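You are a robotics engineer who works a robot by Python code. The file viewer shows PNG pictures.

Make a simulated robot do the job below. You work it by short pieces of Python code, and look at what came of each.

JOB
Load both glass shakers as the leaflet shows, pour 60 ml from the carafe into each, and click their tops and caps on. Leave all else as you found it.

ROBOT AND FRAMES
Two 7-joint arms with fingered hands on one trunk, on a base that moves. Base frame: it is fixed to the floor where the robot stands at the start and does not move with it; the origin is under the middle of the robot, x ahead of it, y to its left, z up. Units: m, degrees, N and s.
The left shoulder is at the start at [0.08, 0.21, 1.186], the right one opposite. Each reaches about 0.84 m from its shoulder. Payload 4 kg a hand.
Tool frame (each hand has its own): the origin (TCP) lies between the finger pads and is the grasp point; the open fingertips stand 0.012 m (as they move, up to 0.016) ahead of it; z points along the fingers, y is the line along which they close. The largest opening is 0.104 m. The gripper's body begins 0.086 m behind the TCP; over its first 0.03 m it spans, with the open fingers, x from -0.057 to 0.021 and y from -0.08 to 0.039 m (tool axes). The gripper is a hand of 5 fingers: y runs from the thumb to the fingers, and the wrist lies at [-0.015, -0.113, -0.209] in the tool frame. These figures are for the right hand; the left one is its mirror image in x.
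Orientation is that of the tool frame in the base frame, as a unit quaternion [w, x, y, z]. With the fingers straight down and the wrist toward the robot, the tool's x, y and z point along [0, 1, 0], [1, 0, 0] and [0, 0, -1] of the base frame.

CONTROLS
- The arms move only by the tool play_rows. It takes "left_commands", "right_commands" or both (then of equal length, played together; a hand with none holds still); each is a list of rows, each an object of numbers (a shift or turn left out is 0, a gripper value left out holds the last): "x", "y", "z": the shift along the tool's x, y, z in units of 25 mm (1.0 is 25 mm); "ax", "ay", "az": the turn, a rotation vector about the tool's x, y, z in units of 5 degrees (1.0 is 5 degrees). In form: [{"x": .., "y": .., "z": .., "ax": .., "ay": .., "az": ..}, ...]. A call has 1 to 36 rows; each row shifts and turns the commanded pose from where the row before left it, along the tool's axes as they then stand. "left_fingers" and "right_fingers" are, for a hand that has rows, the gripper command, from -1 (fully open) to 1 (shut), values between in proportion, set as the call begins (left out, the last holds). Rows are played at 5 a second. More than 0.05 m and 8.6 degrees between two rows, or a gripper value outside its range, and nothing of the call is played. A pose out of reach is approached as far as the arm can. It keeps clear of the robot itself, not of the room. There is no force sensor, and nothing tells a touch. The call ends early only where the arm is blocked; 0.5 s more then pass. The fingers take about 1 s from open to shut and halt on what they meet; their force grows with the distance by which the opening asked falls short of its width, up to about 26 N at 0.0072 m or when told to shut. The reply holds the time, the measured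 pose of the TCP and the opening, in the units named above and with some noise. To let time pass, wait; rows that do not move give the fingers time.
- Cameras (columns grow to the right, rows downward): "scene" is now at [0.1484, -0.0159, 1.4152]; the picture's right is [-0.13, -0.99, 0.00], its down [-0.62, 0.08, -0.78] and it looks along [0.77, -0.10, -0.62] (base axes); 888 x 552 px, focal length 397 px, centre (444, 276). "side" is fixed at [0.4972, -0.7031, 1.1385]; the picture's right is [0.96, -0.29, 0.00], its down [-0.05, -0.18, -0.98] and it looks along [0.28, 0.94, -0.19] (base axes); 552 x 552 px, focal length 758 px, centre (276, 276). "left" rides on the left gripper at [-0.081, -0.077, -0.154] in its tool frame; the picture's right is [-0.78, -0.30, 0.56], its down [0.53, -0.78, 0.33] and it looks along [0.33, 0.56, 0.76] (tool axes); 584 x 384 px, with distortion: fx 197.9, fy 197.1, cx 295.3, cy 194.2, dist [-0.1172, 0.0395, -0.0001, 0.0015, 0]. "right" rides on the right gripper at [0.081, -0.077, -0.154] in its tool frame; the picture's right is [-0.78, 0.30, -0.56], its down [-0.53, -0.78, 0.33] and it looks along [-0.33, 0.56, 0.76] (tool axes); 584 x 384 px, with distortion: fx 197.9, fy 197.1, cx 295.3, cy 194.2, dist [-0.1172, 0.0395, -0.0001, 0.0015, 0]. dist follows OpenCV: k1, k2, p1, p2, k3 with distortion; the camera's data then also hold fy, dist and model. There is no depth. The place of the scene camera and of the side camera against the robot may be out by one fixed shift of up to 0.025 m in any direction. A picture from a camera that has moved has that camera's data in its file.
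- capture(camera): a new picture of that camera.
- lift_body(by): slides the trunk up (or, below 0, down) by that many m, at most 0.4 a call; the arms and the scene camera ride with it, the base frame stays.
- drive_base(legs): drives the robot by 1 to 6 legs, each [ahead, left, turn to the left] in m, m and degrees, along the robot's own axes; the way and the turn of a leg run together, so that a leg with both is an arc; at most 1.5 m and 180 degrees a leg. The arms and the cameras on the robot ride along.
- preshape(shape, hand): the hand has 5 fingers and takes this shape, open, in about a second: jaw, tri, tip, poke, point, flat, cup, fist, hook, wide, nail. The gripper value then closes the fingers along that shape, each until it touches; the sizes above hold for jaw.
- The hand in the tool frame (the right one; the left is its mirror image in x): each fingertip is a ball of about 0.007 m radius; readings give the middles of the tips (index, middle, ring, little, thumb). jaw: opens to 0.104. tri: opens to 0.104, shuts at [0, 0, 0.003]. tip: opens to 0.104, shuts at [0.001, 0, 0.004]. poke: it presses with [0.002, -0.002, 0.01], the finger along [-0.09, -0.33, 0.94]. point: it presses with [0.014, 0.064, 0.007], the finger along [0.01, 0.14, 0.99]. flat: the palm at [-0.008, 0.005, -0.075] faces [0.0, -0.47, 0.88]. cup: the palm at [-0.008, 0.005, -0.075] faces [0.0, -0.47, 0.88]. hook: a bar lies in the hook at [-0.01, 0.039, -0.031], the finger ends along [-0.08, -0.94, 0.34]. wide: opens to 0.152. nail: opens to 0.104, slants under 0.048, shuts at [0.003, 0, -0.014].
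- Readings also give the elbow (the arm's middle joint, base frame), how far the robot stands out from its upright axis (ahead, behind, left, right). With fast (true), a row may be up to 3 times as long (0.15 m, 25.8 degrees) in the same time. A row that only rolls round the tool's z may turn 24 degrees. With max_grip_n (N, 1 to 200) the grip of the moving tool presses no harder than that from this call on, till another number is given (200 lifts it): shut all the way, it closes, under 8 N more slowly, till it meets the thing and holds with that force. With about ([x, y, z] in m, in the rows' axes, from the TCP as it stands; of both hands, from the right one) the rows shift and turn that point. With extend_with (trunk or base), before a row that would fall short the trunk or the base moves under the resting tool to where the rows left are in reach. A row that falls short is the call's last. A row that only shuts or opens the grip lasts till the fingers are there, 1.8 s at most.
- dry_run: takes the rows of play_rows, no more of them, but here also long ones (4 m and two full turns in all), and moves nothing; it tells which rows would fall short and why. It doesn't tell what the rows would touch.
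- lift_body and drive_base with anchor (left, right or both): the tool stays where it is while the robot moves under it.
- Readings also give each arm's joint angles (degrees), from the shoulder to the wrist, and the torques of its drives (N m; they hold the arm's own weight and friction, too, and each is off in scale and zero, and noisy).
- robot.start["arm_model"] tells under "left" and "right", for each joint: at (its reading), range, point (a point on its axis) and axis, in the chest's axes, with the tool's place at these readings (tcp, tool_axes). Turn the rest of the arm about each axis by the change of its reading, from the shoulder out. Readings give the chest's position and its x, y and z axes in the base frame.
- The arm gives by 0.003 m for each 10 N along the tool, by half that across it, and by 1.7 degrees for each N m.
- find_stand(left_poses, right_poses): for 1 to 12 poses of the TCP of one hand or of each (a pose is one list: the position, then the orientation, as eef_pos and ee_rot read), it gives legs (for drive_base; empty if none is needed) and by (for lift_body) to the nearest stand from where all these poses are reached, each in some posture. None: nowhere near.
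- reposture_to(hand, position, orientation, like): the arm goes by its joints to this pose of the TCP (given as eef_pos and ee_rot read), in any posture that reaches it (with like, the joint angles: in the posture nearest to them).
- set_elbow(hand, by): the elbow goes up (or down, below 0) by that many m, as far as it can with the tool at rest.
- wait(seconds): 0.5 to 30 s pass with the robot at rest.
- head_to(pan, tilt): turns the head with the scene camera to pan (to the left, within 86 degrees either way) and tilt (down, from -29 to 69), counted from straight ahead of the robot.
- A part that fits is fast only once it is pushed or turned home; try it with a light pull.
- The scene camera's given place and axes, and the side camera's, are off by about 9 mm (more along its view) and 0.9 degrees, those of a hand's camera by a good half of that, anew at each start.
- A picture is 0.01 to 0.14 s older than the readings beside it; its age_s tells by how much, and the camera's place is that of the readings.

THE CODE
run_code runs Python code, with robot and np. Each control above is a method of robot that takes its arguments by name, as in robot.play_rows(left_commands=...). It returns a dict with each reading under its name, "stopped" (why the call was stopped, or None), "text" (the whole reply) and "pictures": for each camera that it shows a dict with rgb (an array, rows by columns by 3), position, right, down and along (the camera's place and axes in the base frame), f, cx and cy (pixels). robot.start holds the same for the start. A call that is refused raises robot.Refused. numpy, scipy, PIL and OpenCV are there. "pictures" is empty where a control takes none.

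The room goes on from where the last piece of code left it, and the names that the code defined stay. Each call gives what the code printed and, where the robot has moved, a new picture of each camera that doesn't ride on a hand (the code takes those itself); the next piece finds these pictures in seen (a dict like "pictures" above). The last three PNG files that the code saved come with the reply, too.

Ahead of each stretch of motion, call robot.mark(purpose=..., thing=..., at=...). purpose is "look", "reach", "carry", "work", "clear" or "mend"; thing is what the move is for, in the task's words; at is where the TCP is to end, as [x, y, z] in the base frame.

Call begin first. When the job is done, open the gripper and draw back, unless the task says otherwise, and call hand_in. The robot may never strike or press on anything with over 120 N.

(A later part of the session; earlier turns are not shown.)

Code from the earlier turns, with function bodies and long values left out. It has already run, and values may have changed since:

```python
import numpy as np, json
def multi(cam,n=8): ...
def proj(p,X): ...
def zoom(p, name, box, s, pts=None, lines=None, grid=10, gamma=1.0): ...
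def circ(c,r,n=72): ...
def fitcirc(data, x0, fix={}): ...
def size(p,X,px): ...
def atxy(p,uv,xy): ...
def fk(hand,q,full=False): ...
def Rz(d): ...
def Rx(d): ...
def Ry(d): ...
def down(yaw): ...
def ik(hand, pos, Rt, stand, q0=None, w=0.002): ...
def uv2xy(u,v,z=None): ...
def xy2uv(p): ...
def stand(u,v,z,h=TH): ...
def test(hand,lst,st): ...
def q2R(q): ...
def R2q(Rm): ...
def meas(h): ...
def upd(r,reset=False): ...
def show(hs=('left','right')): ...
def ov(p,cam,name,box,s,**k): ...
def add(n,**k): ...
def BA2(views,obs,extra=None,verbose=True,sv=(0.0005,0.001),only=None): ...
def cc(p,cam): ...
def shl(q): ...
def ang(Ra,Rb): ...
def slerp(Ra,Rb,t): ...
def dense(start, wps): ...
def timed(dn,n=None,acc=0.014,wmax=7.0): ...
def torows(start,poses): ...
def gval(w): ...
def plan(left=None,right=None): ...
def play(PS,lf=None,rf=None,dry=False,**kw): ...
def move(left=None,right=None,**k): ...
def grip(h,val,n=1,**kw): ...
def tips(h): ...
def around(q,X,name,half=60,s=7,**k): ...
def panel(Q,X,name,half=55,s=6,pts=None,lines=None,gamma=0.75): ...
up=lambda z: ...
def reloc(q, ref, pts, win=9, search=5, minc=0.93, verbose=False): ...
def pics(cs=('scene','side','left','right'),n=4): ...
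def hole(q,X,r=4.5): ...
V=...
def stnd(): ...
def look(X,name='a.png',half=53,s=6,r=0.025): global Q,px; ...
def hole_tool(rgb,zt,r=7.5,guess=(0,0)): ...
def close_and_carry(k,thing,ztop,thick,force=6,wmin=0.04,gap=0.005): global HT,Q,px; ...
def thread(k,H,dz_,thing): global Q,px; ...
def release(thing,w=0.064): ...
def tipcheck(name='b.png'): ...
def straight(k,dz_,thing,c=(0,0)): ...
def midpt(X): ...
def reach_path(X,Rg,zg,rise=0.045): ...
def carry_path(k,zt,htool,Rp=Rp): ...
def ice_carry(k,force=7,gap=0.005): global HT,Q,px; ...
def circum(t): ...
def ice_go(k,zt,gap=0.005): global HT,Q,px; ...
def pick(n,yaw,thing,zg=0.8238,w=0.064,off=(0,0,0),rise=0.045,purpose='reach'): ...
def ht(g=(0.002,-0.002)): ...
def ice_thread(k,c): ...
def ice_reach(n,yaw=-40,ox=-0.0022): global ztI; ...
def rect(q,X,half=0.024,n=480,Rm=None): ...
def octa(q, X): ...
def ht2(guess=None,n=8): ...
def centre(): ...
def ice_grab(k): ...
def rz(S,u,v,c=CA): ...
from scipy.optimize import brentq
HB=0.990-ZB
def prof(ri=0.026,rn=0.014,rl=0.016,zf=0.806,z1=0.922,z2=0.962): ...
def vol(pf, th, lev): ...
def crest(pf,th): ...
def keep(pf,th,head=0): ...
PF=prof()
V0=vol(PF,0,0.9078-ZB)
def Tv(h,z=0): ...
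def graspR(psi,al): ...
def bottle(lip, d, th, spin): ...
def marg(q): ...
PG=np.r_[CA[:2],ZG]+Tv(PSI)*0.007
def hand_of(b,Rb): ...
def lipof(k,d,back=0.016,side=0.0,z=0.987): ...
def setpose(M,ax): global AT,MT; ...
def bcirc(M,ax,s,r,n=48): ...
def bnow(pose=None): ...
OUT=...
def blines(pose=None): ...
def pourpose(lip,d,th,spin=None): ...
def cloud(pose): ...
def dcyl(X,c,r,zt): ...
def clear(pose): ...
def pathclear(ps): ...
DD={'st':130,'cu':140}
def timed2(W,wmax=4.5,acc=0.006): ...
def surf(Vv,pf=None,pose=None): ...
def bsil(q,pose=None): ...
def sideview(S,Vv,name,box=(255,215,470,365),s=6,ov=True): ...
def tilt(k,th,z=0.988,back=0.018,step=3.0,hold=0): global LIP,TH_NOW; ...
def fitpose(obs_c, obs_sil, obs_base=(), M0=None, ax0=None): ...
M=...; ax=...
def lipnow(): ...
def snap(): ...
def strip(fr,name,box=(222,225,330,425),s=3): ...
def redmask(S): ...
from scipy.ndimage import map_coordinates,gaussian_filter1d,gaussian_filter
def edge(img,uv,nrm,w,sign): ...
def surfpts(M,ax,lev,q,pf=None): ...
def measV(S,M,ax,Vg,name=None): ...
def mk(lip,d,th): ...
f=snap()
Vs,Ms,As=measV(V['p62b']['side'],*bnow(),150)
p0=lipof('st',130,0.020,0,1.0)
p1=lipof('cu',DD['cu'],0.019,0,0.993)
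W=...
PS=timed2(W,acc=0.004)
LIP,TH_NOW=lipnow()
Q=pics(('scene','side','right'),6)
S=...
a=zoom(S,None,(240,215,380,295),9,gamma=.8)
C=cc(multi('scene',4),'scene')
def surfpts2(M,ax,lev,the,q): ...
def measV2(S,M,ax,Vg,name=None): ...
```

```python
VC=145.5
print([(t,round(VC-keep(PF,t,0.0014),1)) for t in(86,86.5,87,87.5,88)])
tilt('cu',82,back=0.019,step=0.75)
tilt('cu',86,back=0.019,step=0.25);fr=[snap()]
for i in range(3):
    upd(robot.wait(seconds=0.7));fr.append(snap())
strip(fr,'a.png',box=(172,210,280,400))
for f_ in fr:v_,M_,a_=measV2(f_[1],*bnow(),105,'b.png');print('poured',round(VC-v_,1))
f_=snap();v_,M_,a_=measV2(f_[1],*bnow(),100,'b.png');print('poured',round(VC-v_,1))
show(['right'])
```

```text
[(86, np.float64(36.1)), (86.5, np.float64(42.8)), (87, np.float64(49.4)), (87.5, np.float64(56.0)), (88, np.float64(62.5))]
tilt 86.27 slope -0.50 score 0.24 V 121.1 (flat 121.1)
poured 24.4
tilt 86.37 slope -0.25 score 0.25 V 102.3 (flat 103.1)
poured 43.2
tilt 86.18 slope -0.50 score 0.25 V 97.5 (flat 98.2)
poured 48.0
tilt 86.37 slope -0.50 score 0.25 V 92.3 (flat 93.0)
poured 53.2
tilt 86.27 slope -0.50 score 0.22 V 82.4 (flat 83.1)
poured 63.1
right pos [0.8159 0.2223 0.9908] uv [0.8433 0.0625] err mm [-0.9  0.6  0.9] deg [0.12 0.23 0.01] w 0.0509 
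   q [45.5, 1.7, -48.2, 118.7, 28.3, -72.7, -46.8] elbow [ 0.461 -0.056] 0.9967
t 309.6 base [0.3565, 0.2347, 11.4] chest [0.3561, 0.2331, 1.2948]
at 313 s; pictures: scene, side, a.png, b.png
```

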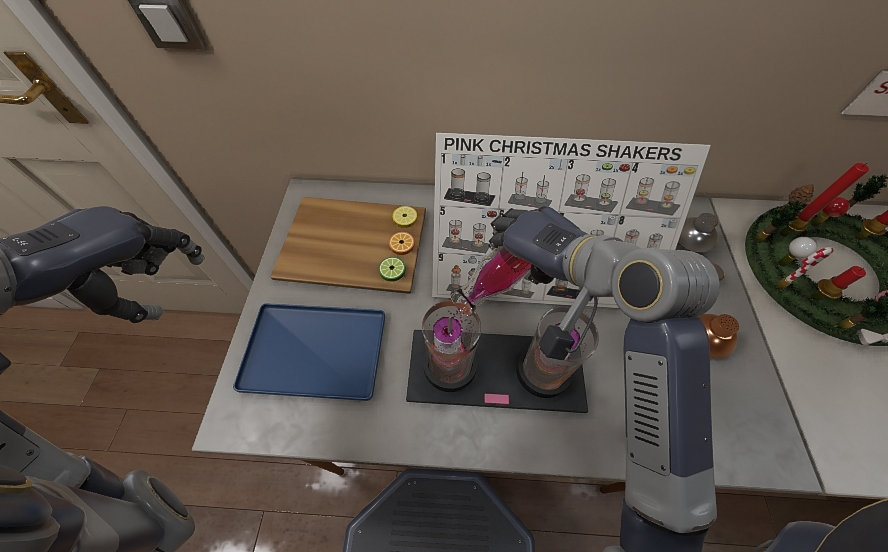

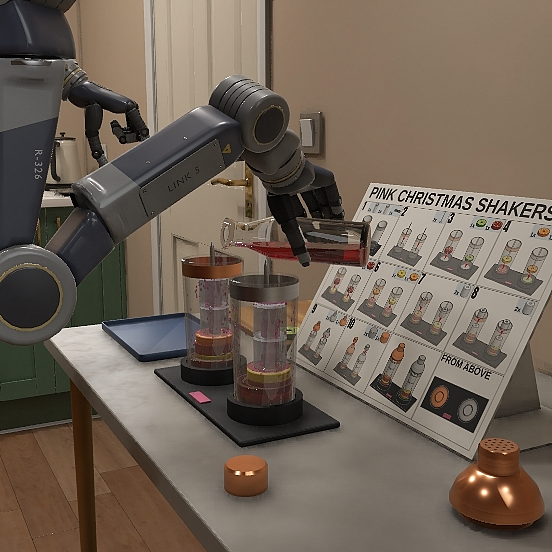

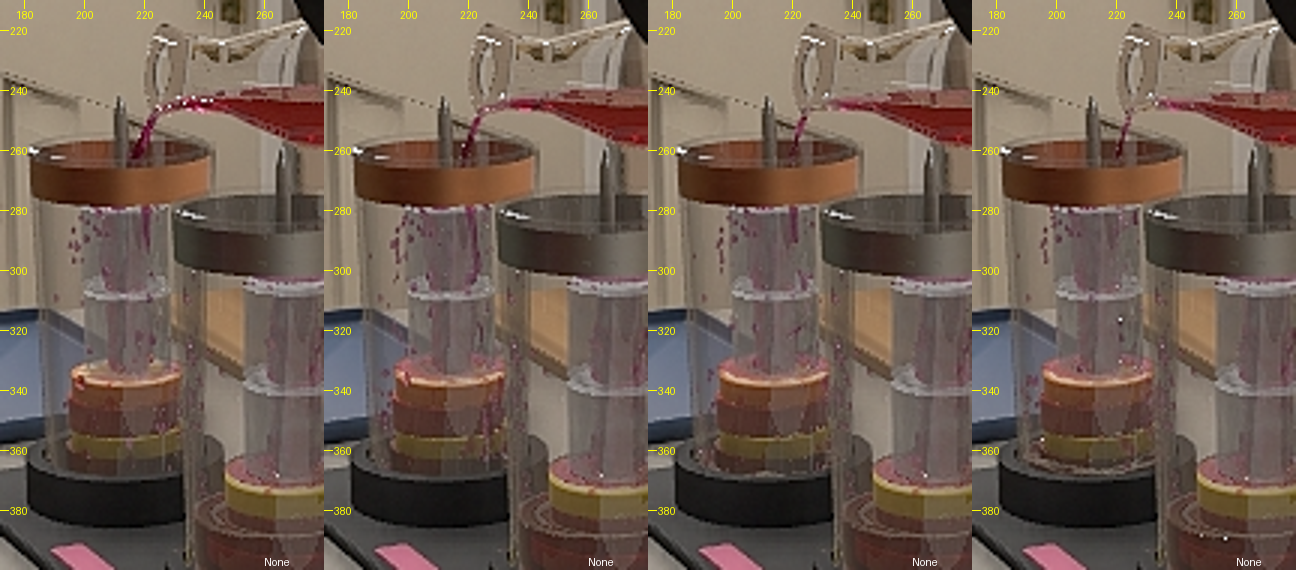

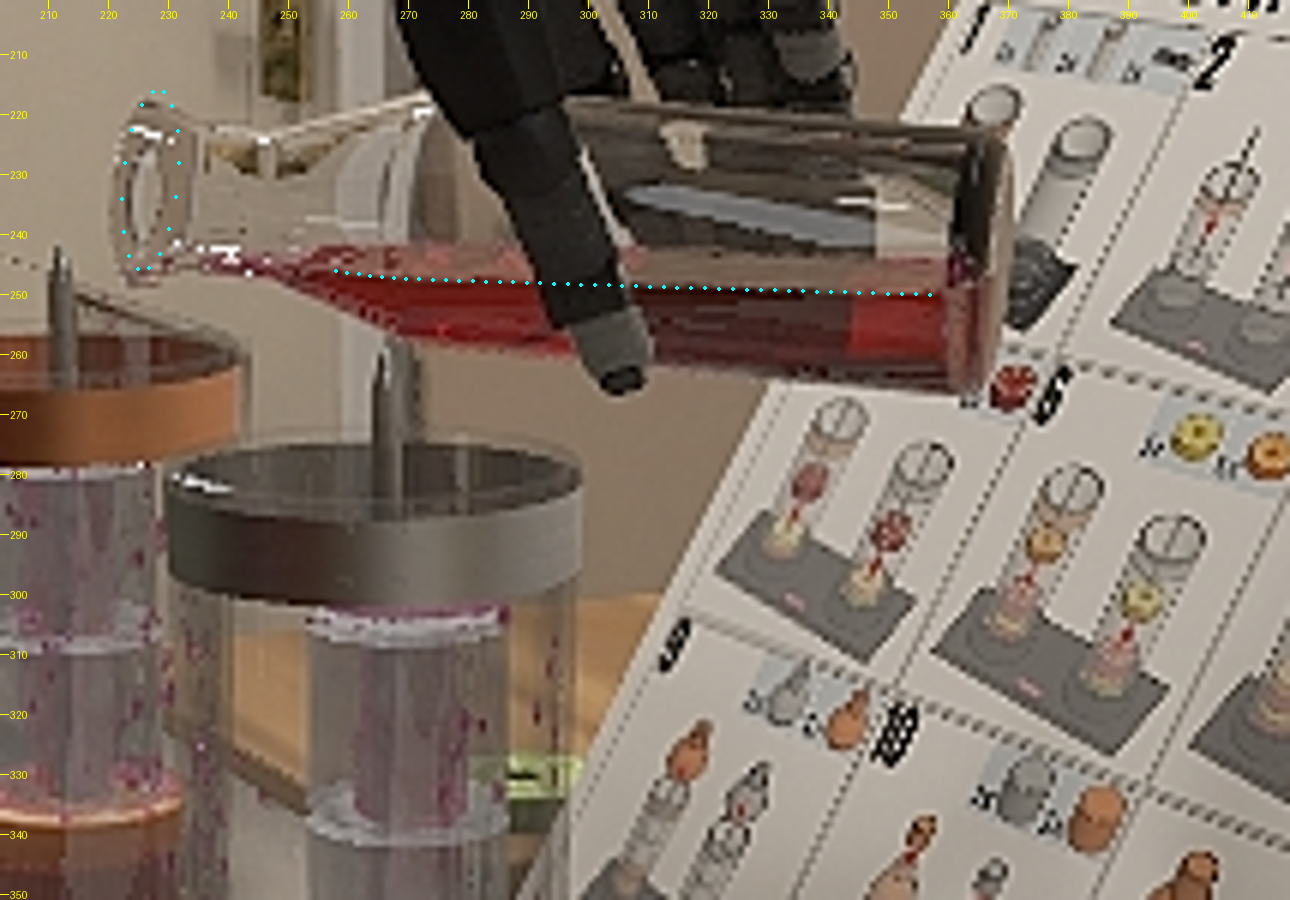

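```python
f2=snap()
tilt('cu',79,back=0.019,step=1.75,hold=4)
S=cc(multi('side',6),'side');V['c79b']=S
measV2(f2[1],*mk(lipof('cu',138,0.019,0,0.988),138,86),90)
measV2(S,*bnow(),90,'b.png')
zoom(S,'a.png',(175,320,310,425),9,gamma=.7)
```

```text
tilt 85.82 slope -0.75 score 0.24 V 81.1 (flat 82.4)
tilt 79.45 slope -1.75 score 0.23 V 86.6 (flat 87.8)
at 319 s; pictures: scene, side, b.png, a.png
```

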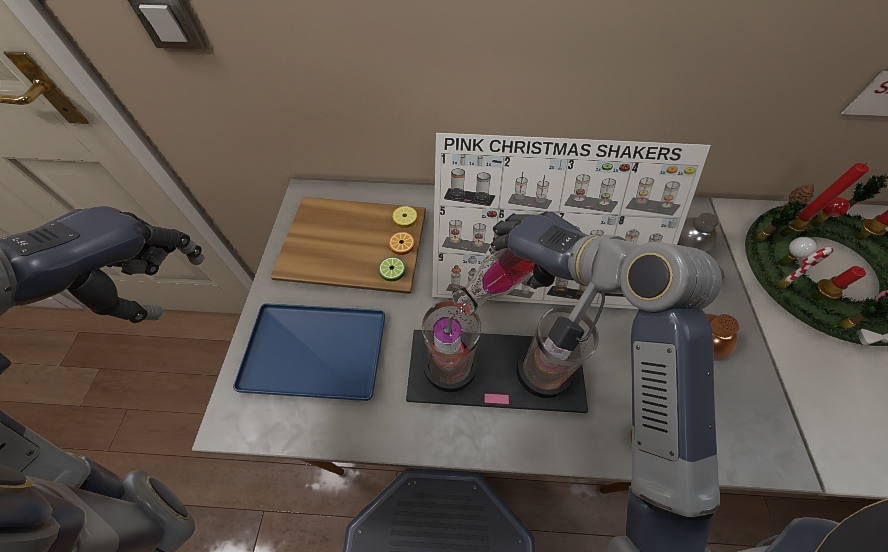

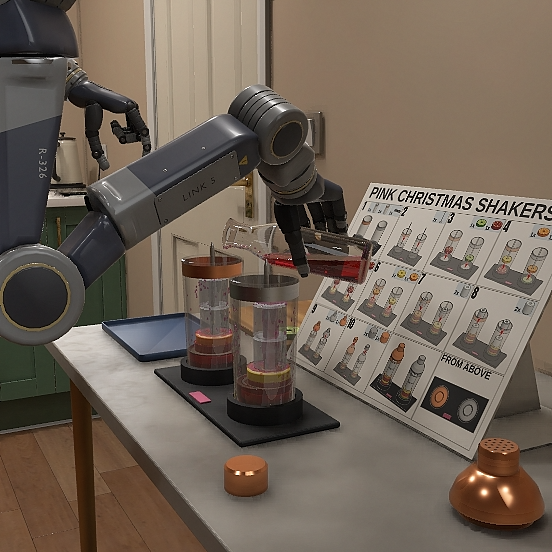

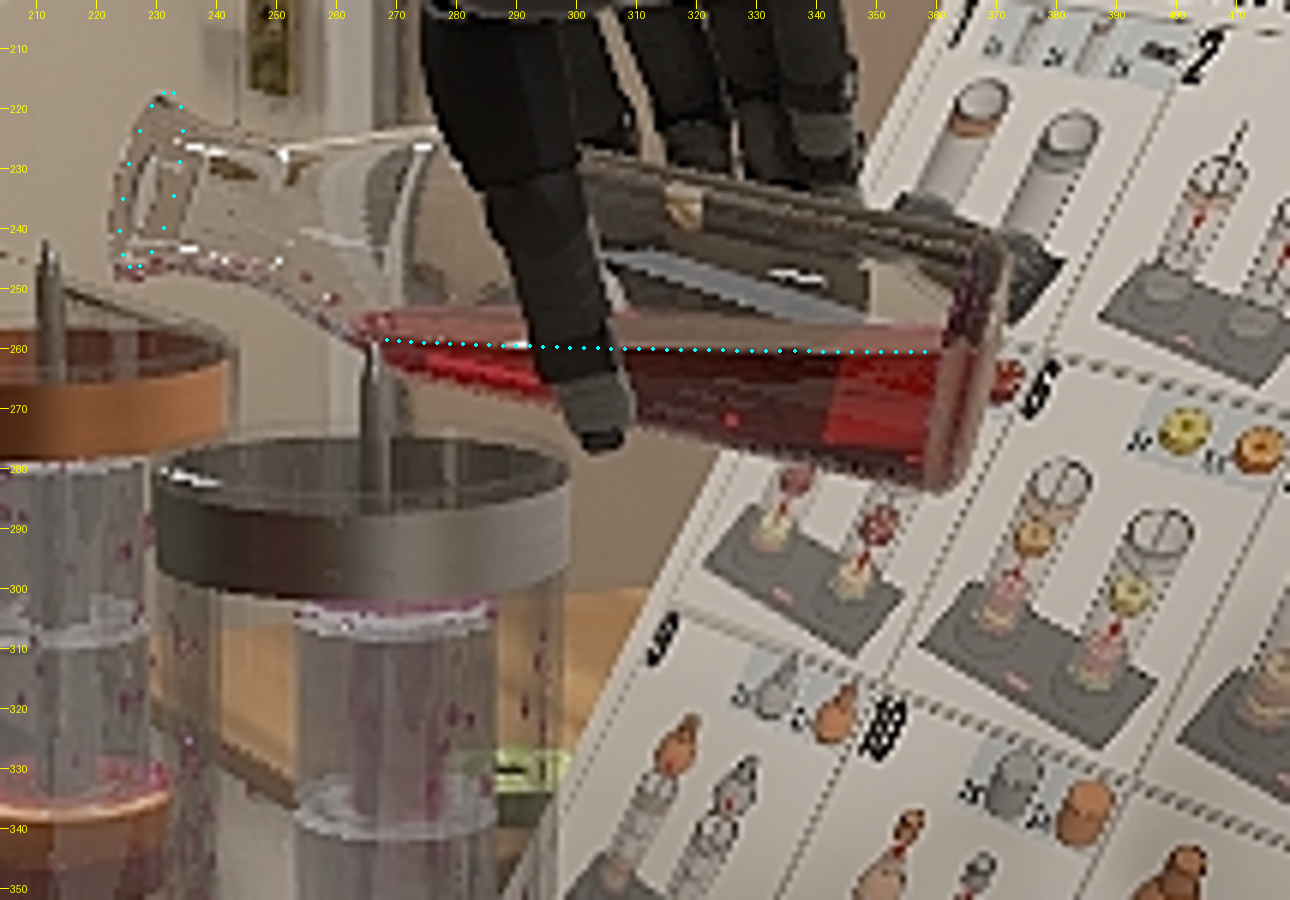

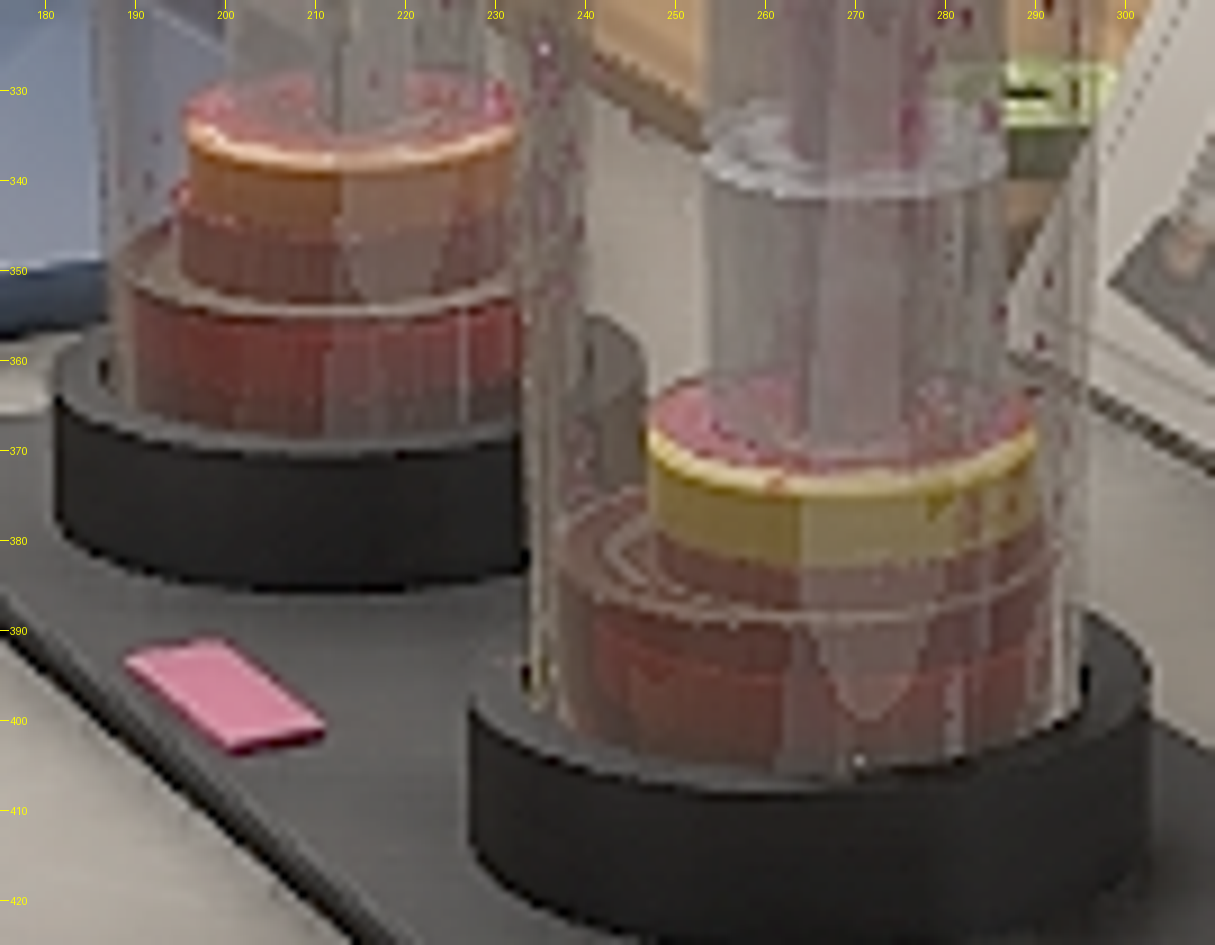

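```python
pA=lipof('cu',DD['cu'],0.019,0,1.075)-Tv(90)*0.01
W=[(*pourpose(lipof('cu',DD['cu'],0.019,0,1.015),DD['cu'],71),0.015,0.02),(*pourpose(pA,136,60),0.02)]
PS=timed2(W,acc=0.005);print(pathclear(PS['right']))
robot.mark(purpose='carry',thing='carafe',at=PG.tolist())
play(PS);show(['right'])
S=cc(multi('side',6),'side');V['c60']=S
measV2(S,*bnow(),88,'b.png');
```

```text
{'bleaf': 49, 'btab': 136, 'bst': 52, 'bcu': 15, 'hleaf': 58, 'htab': 147, 'hst': 24, 'hcu': 80}
right pos [0.8064 0.2151 1.028 ] uv [0.8326 0.0573] err mm [-0.7  0.6  2.8] deg [-0.05  0.1   0.31] w 0.0505 
   q [47.7, 18.5, -44.4, 112.9, 53.0, -85.7, -23.9] elbow [ 0.517 -0.12 ] 1.0068
t 322.0 base [0.3565, 0.2347, 11.4] chest [0.3565, 0.2329, 1.2946]
tilt 62.08 slope -0.25 score 0.20 V 92.8 (flat 93.3)
at 323 s; pictures: scene, side, b.png
```

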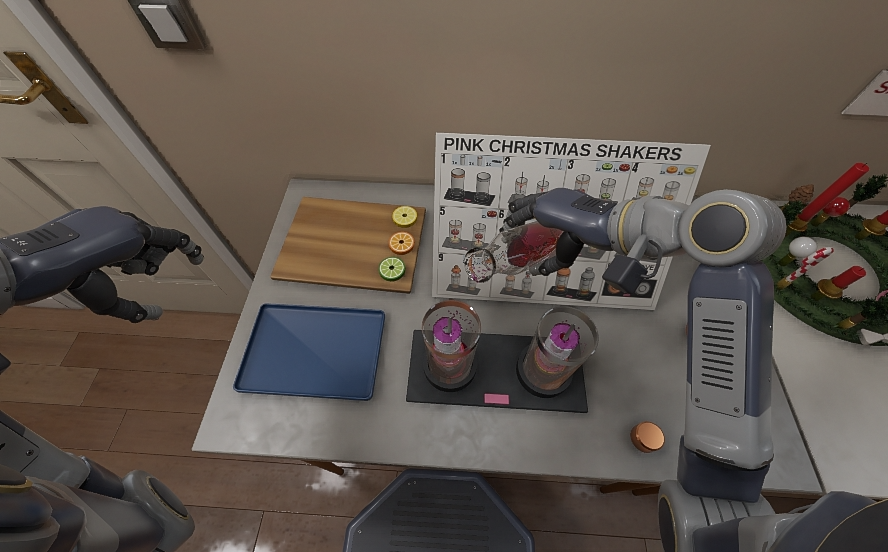

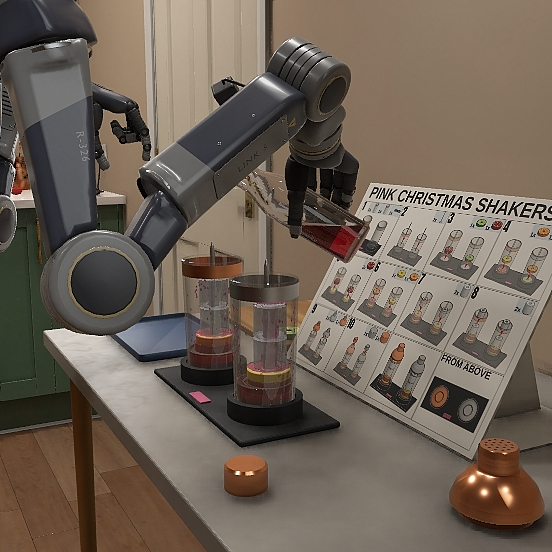

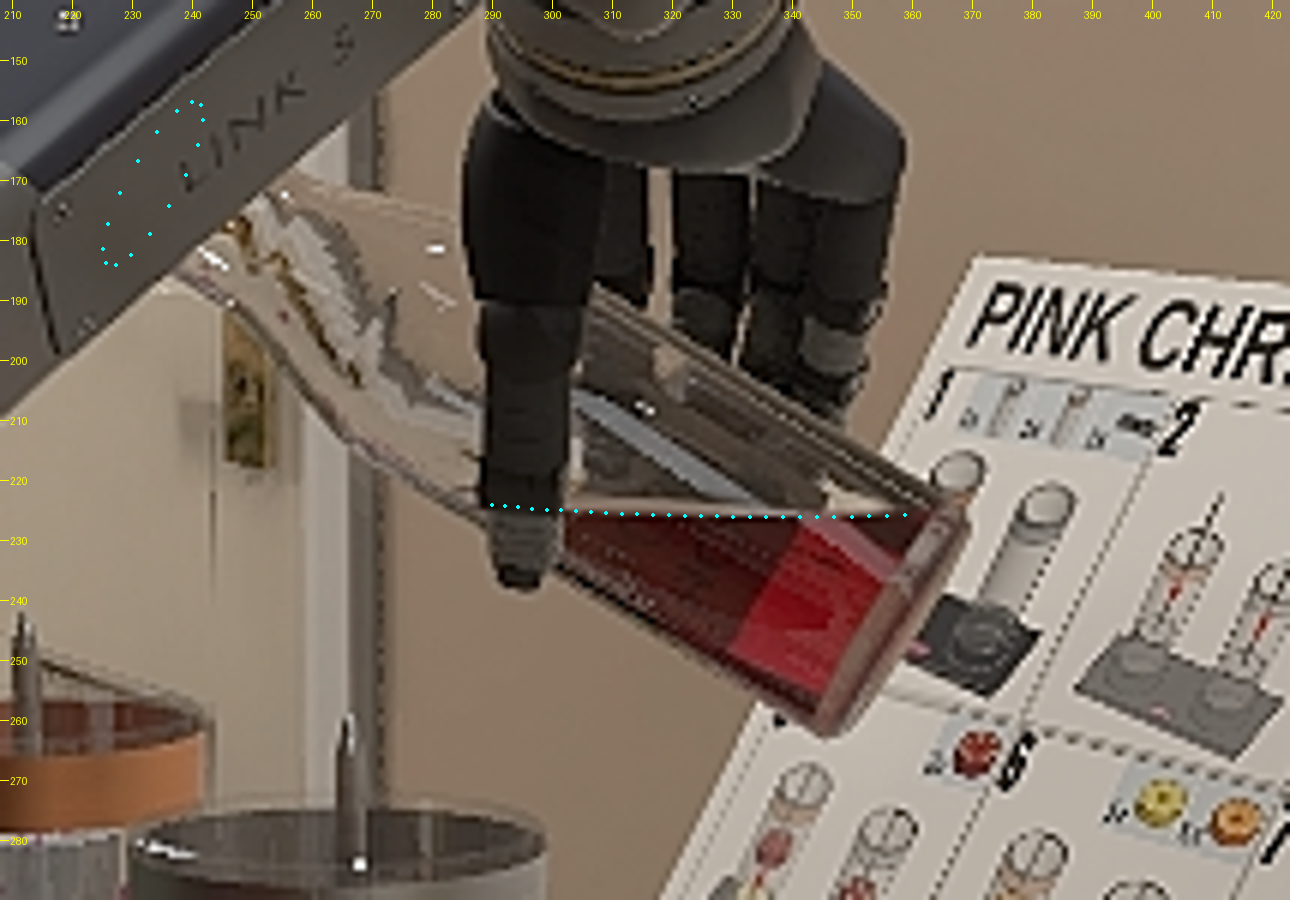

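```python
S=cc(multi('side',10),'side');V['c60']=S
v_,M_,a_=measV2(S,*bnow(),88)
def sil2(q,M,ax):
    n=np.cross(ax,M-ax*0.09-q['position']);n/=np.linalg.norm(n);ss=np.linspace(0.03,0.187,30)
    return np.vstack([M-ax*ss[:,None]+sg*np.interp(ss,*zip(*OUT))[:,None]*n for sg in(1,-1)])
zoom(S,'a.png',(250,175,380,270),10,gamma=.7,pts=proj(S,sil2(S,M_,a_)))
zoom(S,'b.png',(250,175,380,270),10,gamma=.7,pts=proj(S,sil2(S,*bnow())))
Sb=V['p62b']['side'];zoom(Sb,'c.png',(315,255,450,355),9.6,gamma=.7,pts=proj(Sb,sil2(Sb,Ms,As)))
```

```text
tilt 61.90 slope -0.50 score 0.21 V 92.4 (flat 92.8)
at 327 s; pictures: a.png, b.png, c.png
```

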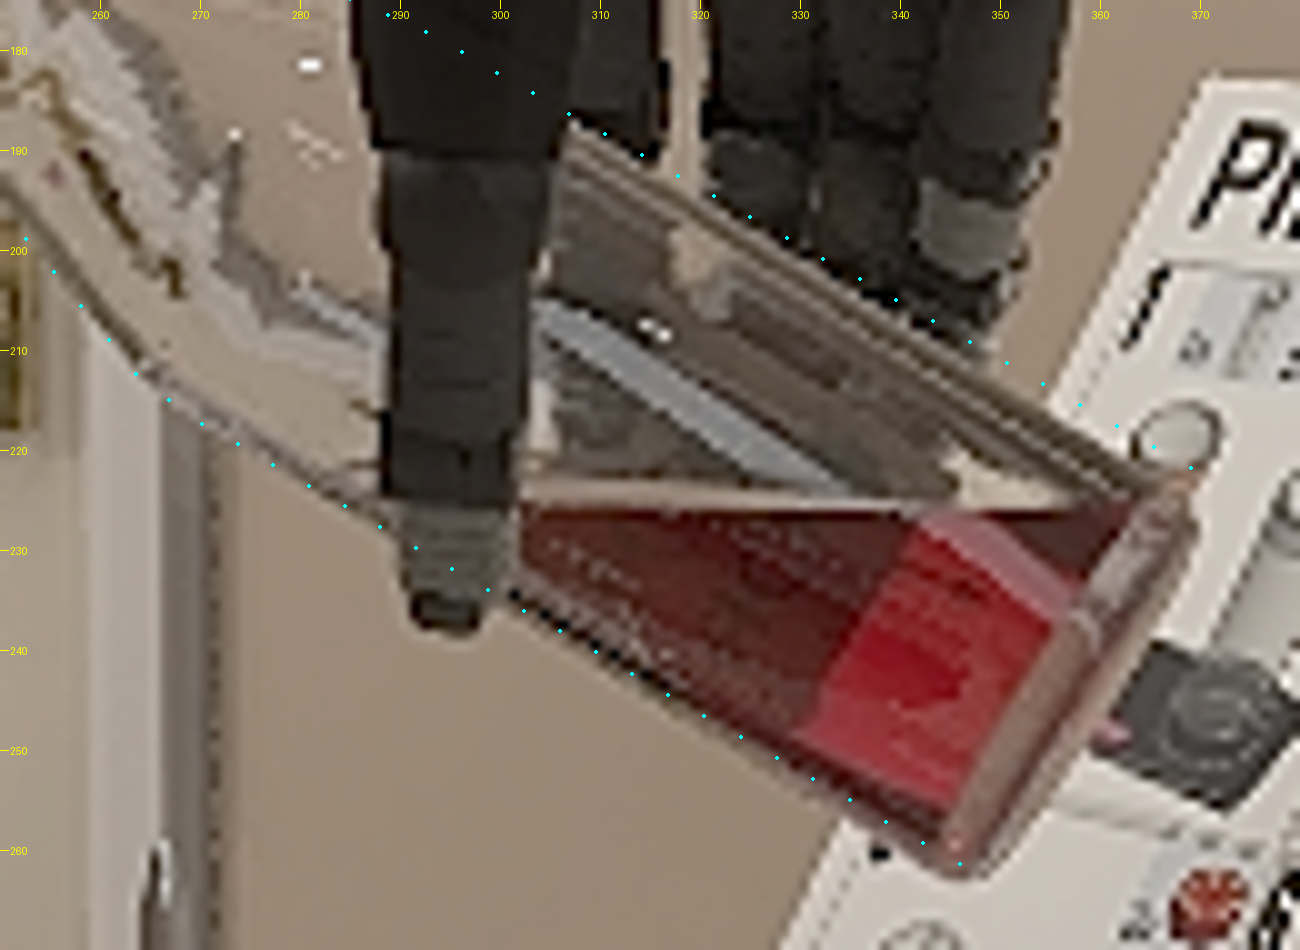

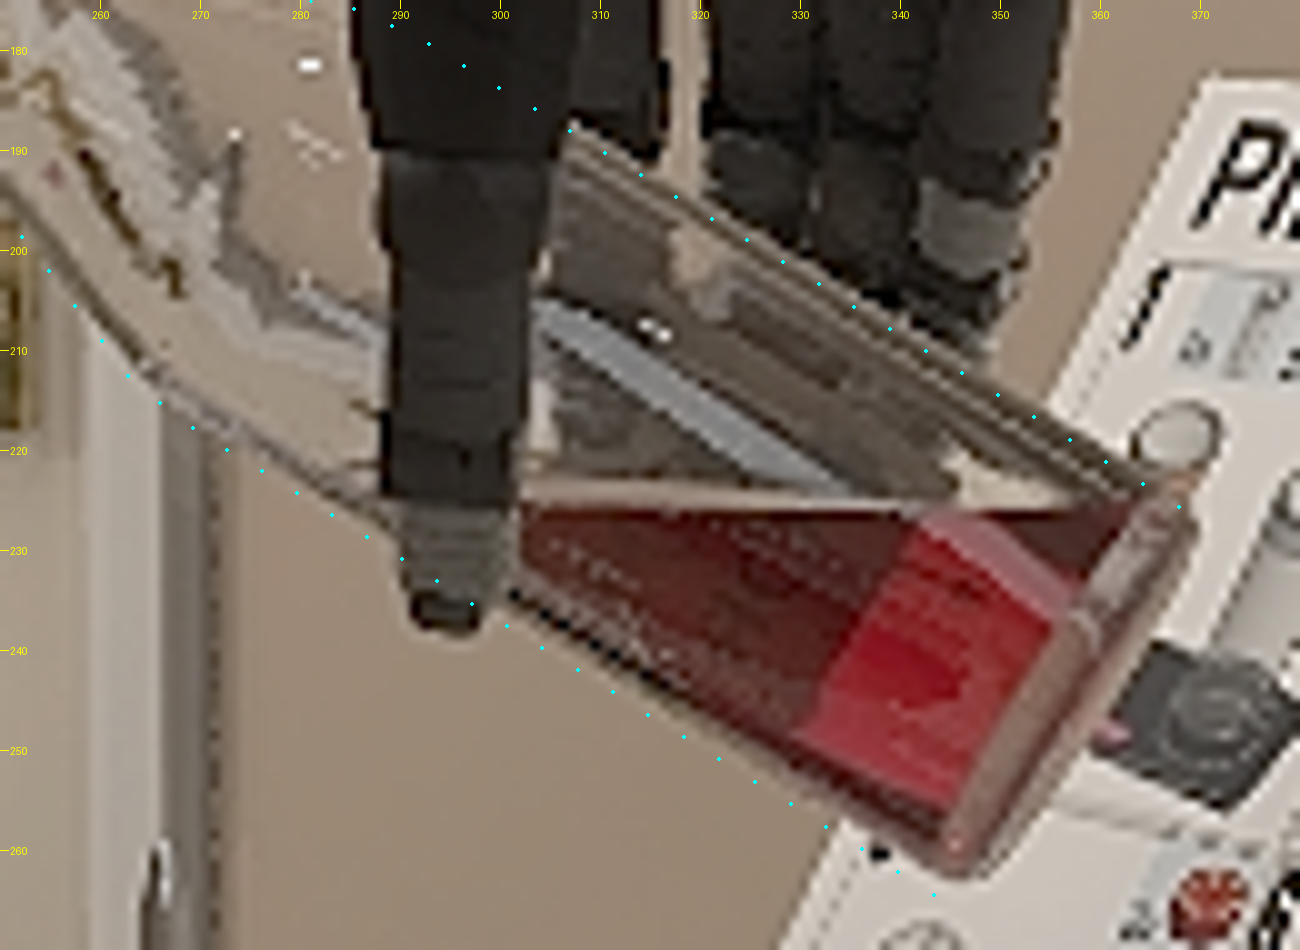

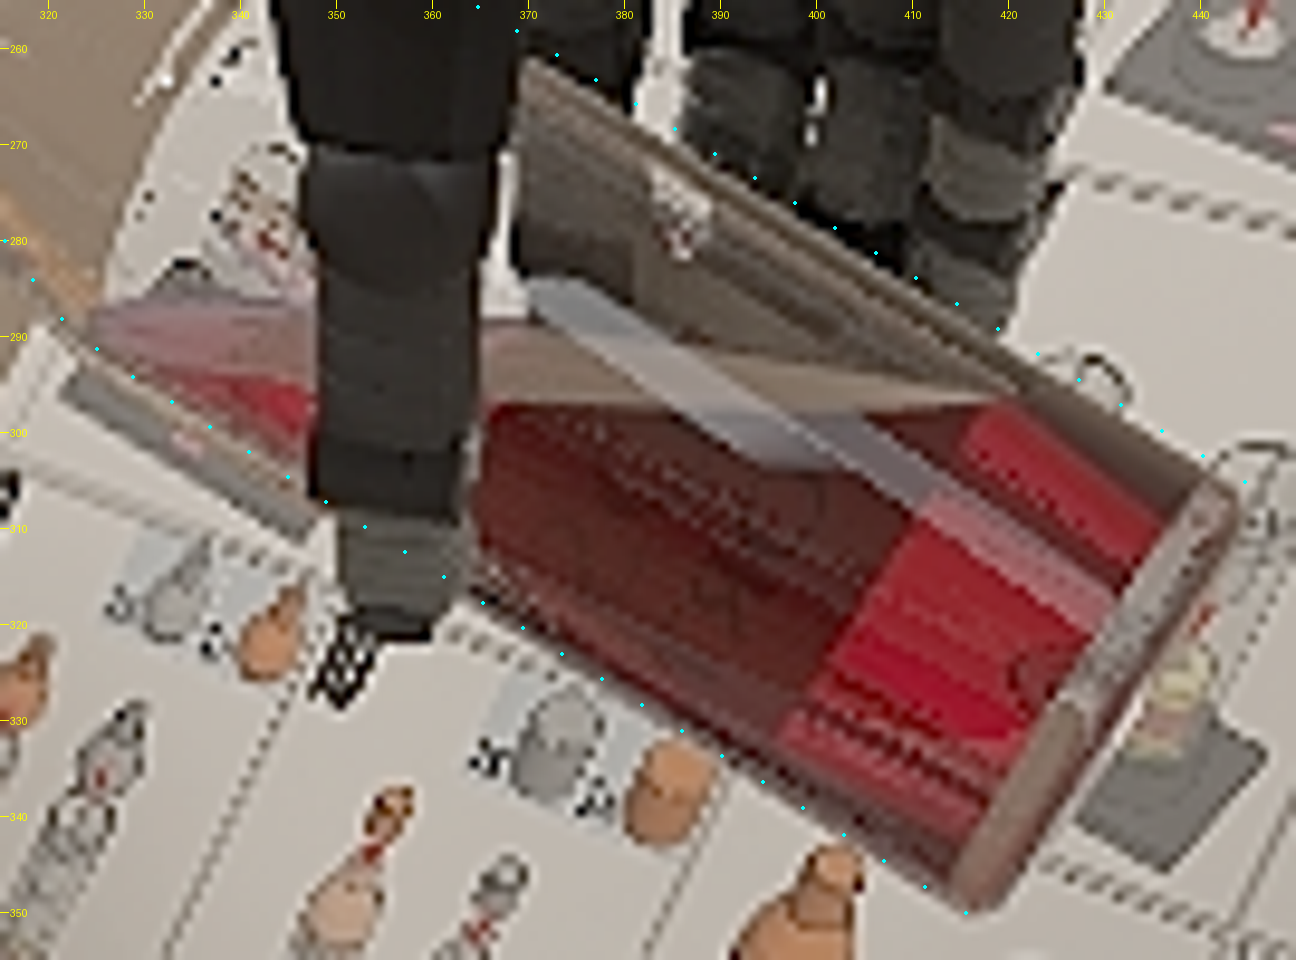

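```python
W=[(*pourpose(lipof('cu',DD['cu'],0.019,0,1.012),DD['cu'],72),0.02,0.02),(*pourpose(lipof('cu',DD['cu'],0.019,0,0.990),DD['cu'],81),0.012)]
PS=timed2(W,acc=0.004,wmax=3.5);print(pathclear(PS['right']))
robot.mark(purpose='work',thing='top up the copper shaker to 60 ml',at=pourpose(lipof('cu',DD['cu'],0.019,0,0.988),DD['cu'],86)[0].tolist())
play(PS);LIP,TH_NOW=lipnow()
tilt('cu',85.2,back=0.019,step=0.5,hold=4)
fr=[snap()];upd(robot.wait(seconds=0.8));fr.append(snap())
for f_ in fr:measV2(f_[1],*bnow(),83,'b.png')
strip([f2]+fr,'a.png',box=(180,210,280,375),s=4.3)
```

```text
{'bleaf': 53, 'btab': 141, 'bst': 54, 'bcu': 17, 'hleaf': 61, 'htab': 152, 'hst': 27, 'hcu': 80}
tilt 84.84 slope -1.00 score 0.24 V 83.7 (flat 83.7)
tilt 84.84 slope -1.00 score 0.24 V 83.3 (flat 84.0)
at 335 s; pictures: scene, side, b.png, a.png
```

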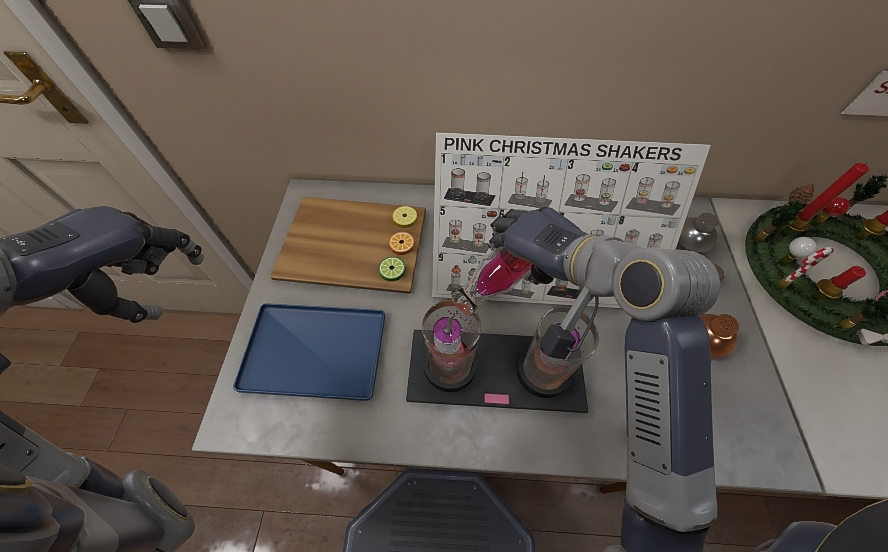

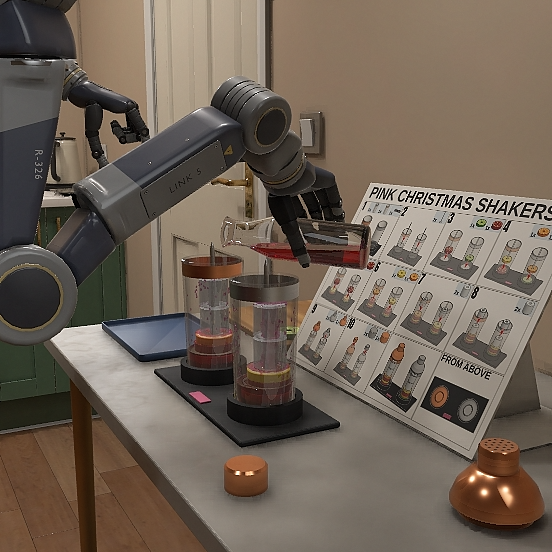

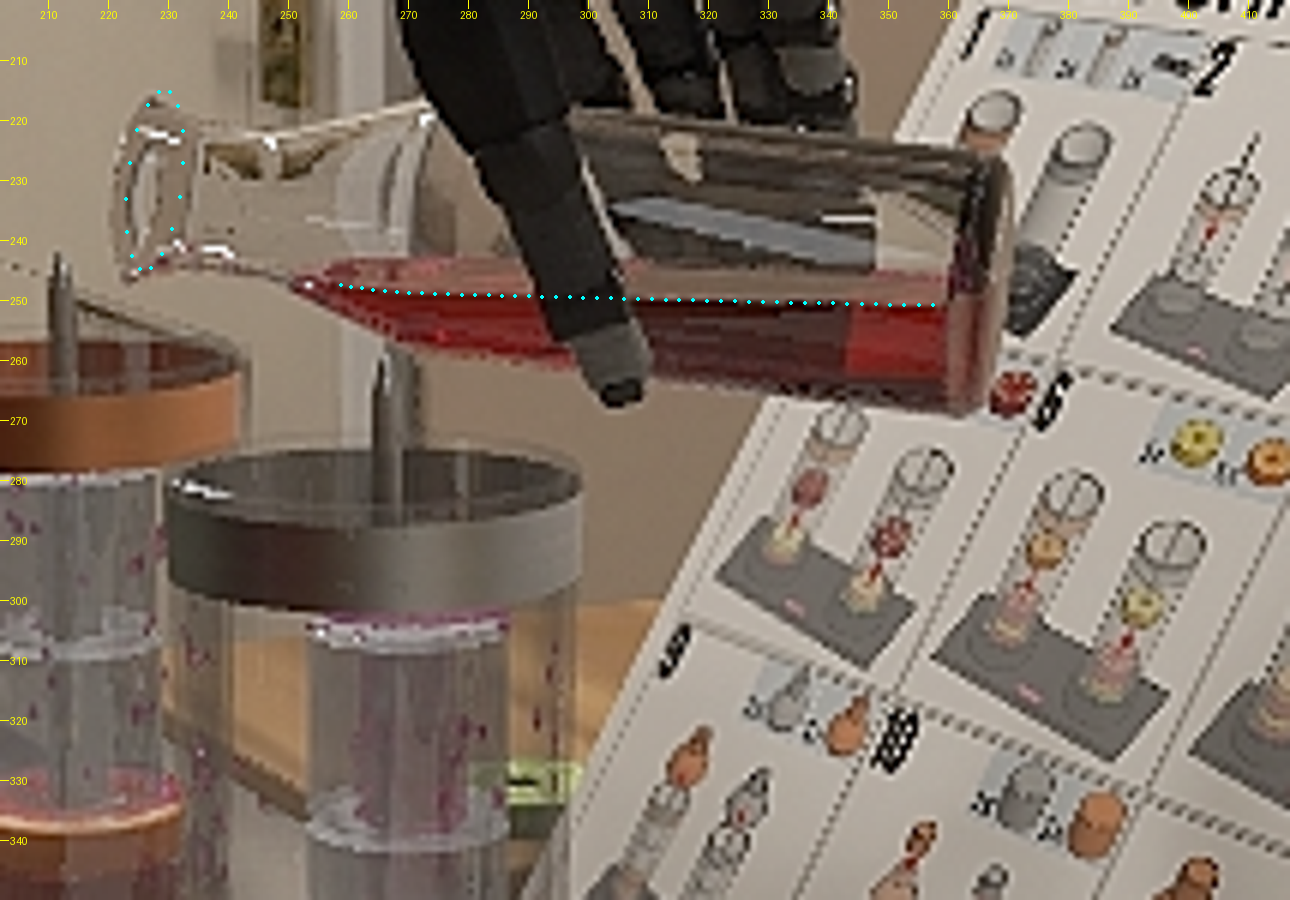

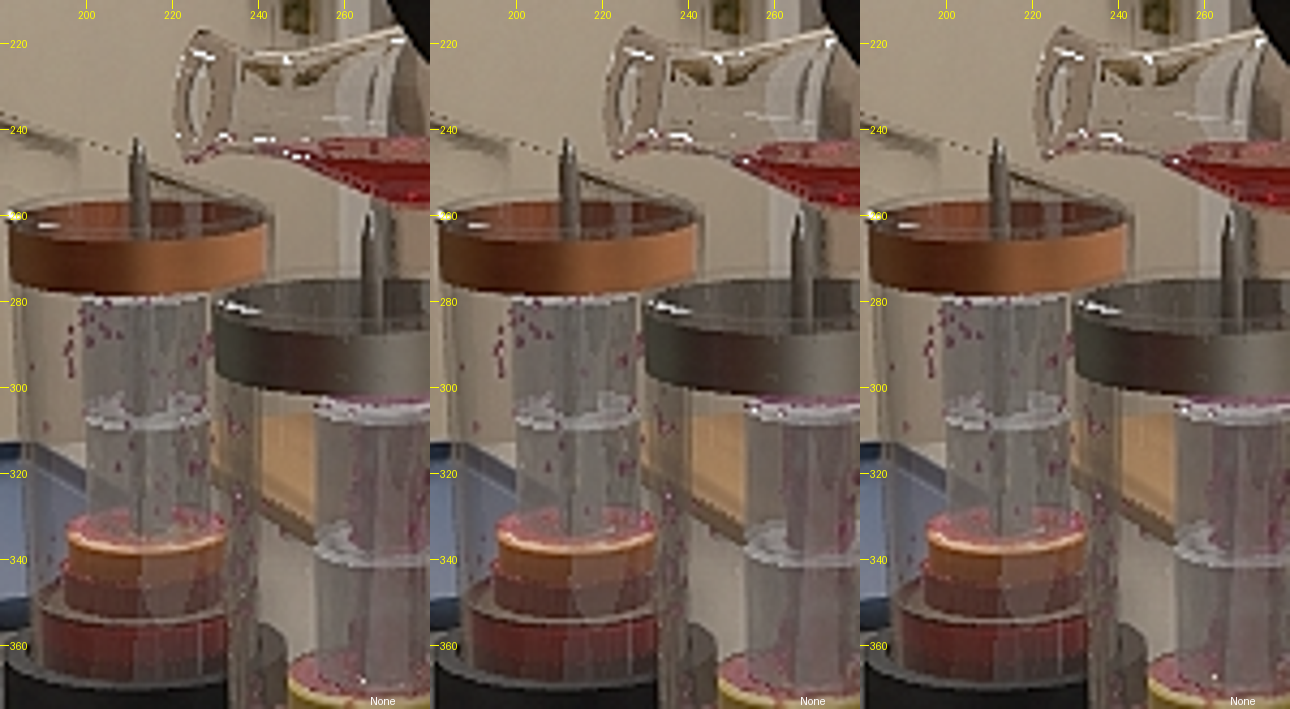

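```python
tilt('cu',86.7,back=0.019,step=0.4);fr=[snap()]
for i in range(3):
    upd(robot.wait(seconds=0.7));fr.append(snap())
v_,_,_=measV(fr[-1][1],*bnow(),80)
if v_<77.5:
    tilt('cu',82,back=0.019,step=1.6);print('tilted back')
strip(fr,'a.png',box=(185,210,270,375),s=3.8)
for f_ in fr:measV(f_[1],*bnow(),80) if TH_NOW>86 else measV(f_[1],*mk(LIP,138,86.7),80)
```

```text
tilt 87.34 off -2.0 -3.4 ax -1.3 head 0.1 V 81.8
tilt 86.61 off -2.8 -2.6 ax -1.6 head -1.2 V 82.4
tilt 86.79 off -2.6 -2.8 ax -1.6 head -1.1 V 80.7
tilt 86.97 off -2.4 -3.0 ax -1.5 head -0.8 V 80.3
tilt 87.34 off -2.0 -3.4 ax -1.3 head 0.1 V 81.8
at 342 s; pictures: scene, side, a.png
```

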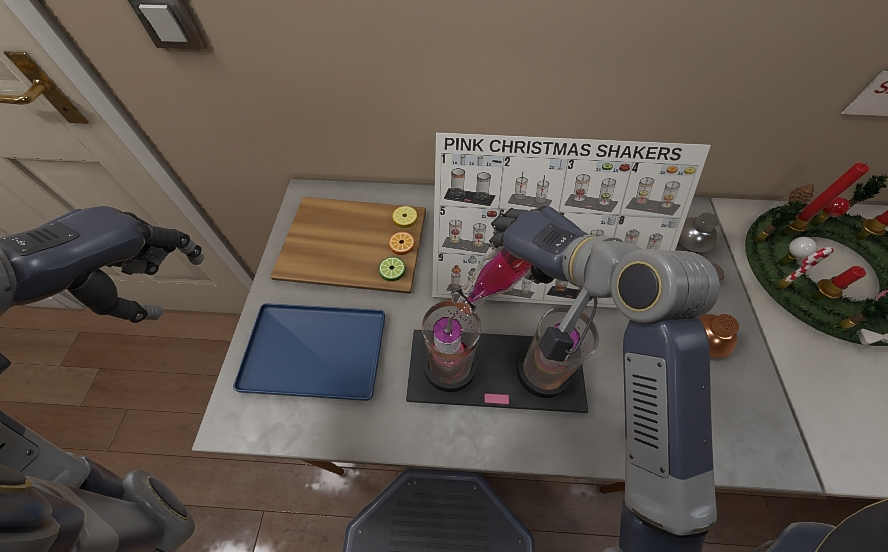

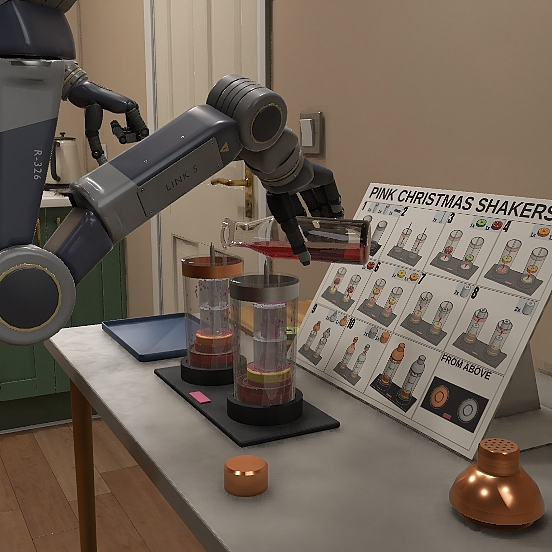

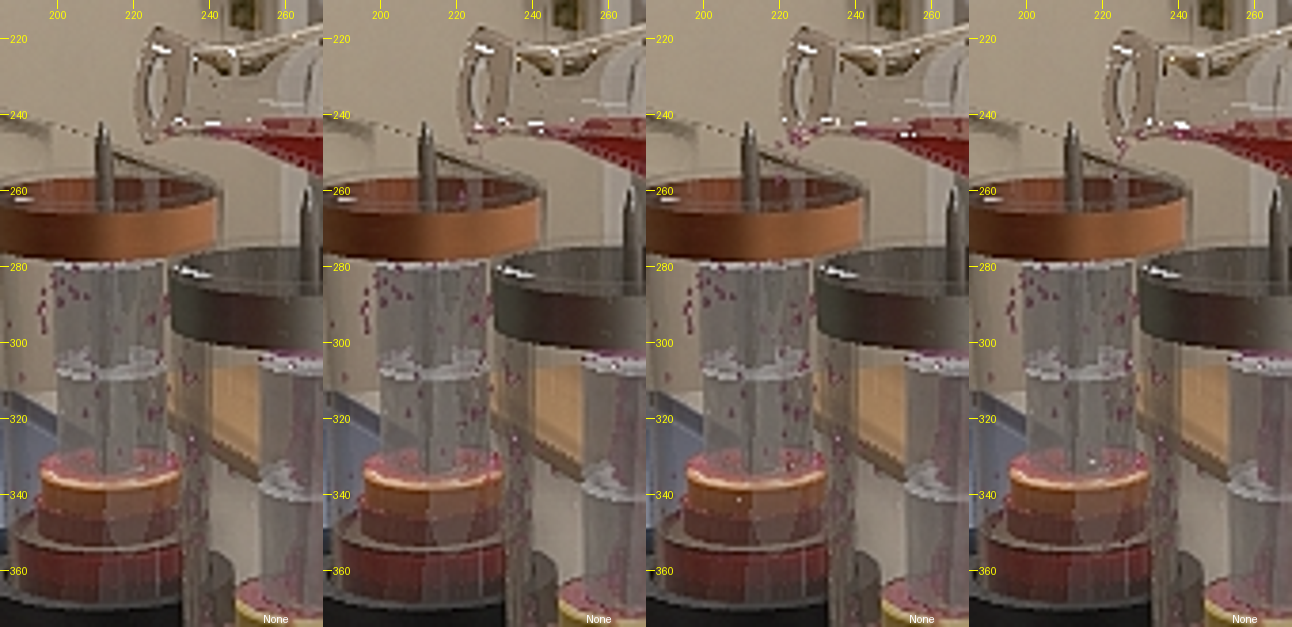

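```python
def culev(S):
    r=redmask(S)[346:362,203:211].mean(1);g=np.diff(r);i=g.argmax();w=np.clip(g[max(i-1,0):i+2],0,None);return 347+(w*np.arange(max(i-1,0),i+2)).sum()/w.sum()
l0=culev(V['c60']);print('ref',l0,culev(V['c79b']),[round(culev(f_[1]),2) for f_ in fr])
fr=[]
for i in range(4):
    f_=snap();fr.append(f_);l=culev(f_[1]);print('level',round(l,2),'rise mm',round((l0-l)/0.71,1))
    if (l0-l)/0.71>2.3:break
    if i<3:upd(robot.wait(seconds=0.6))
if (l0-l)/0.71>2.3:
    tilt('cu',82,back=0.019,step=1.6);print('tilted back')
strip(fr,'a.png',box=(185,210,270,375),s=3.8)
measV(fr[-1][1],*mk(LIP,138,86.7),80);
```

```text
ref 355.1058956308259 355.1326062513971 [np.float64(355.0), np.float64(355.05), np.float64(355.0), np.float64(355.0)]
level 352.0 rise mm 4.4
tilted back
tilt 87.34 off -2.0 -3.4 ax -1.3 head -1.4 V 71.4
at 346 s; pictures: scene, side, a.png
```

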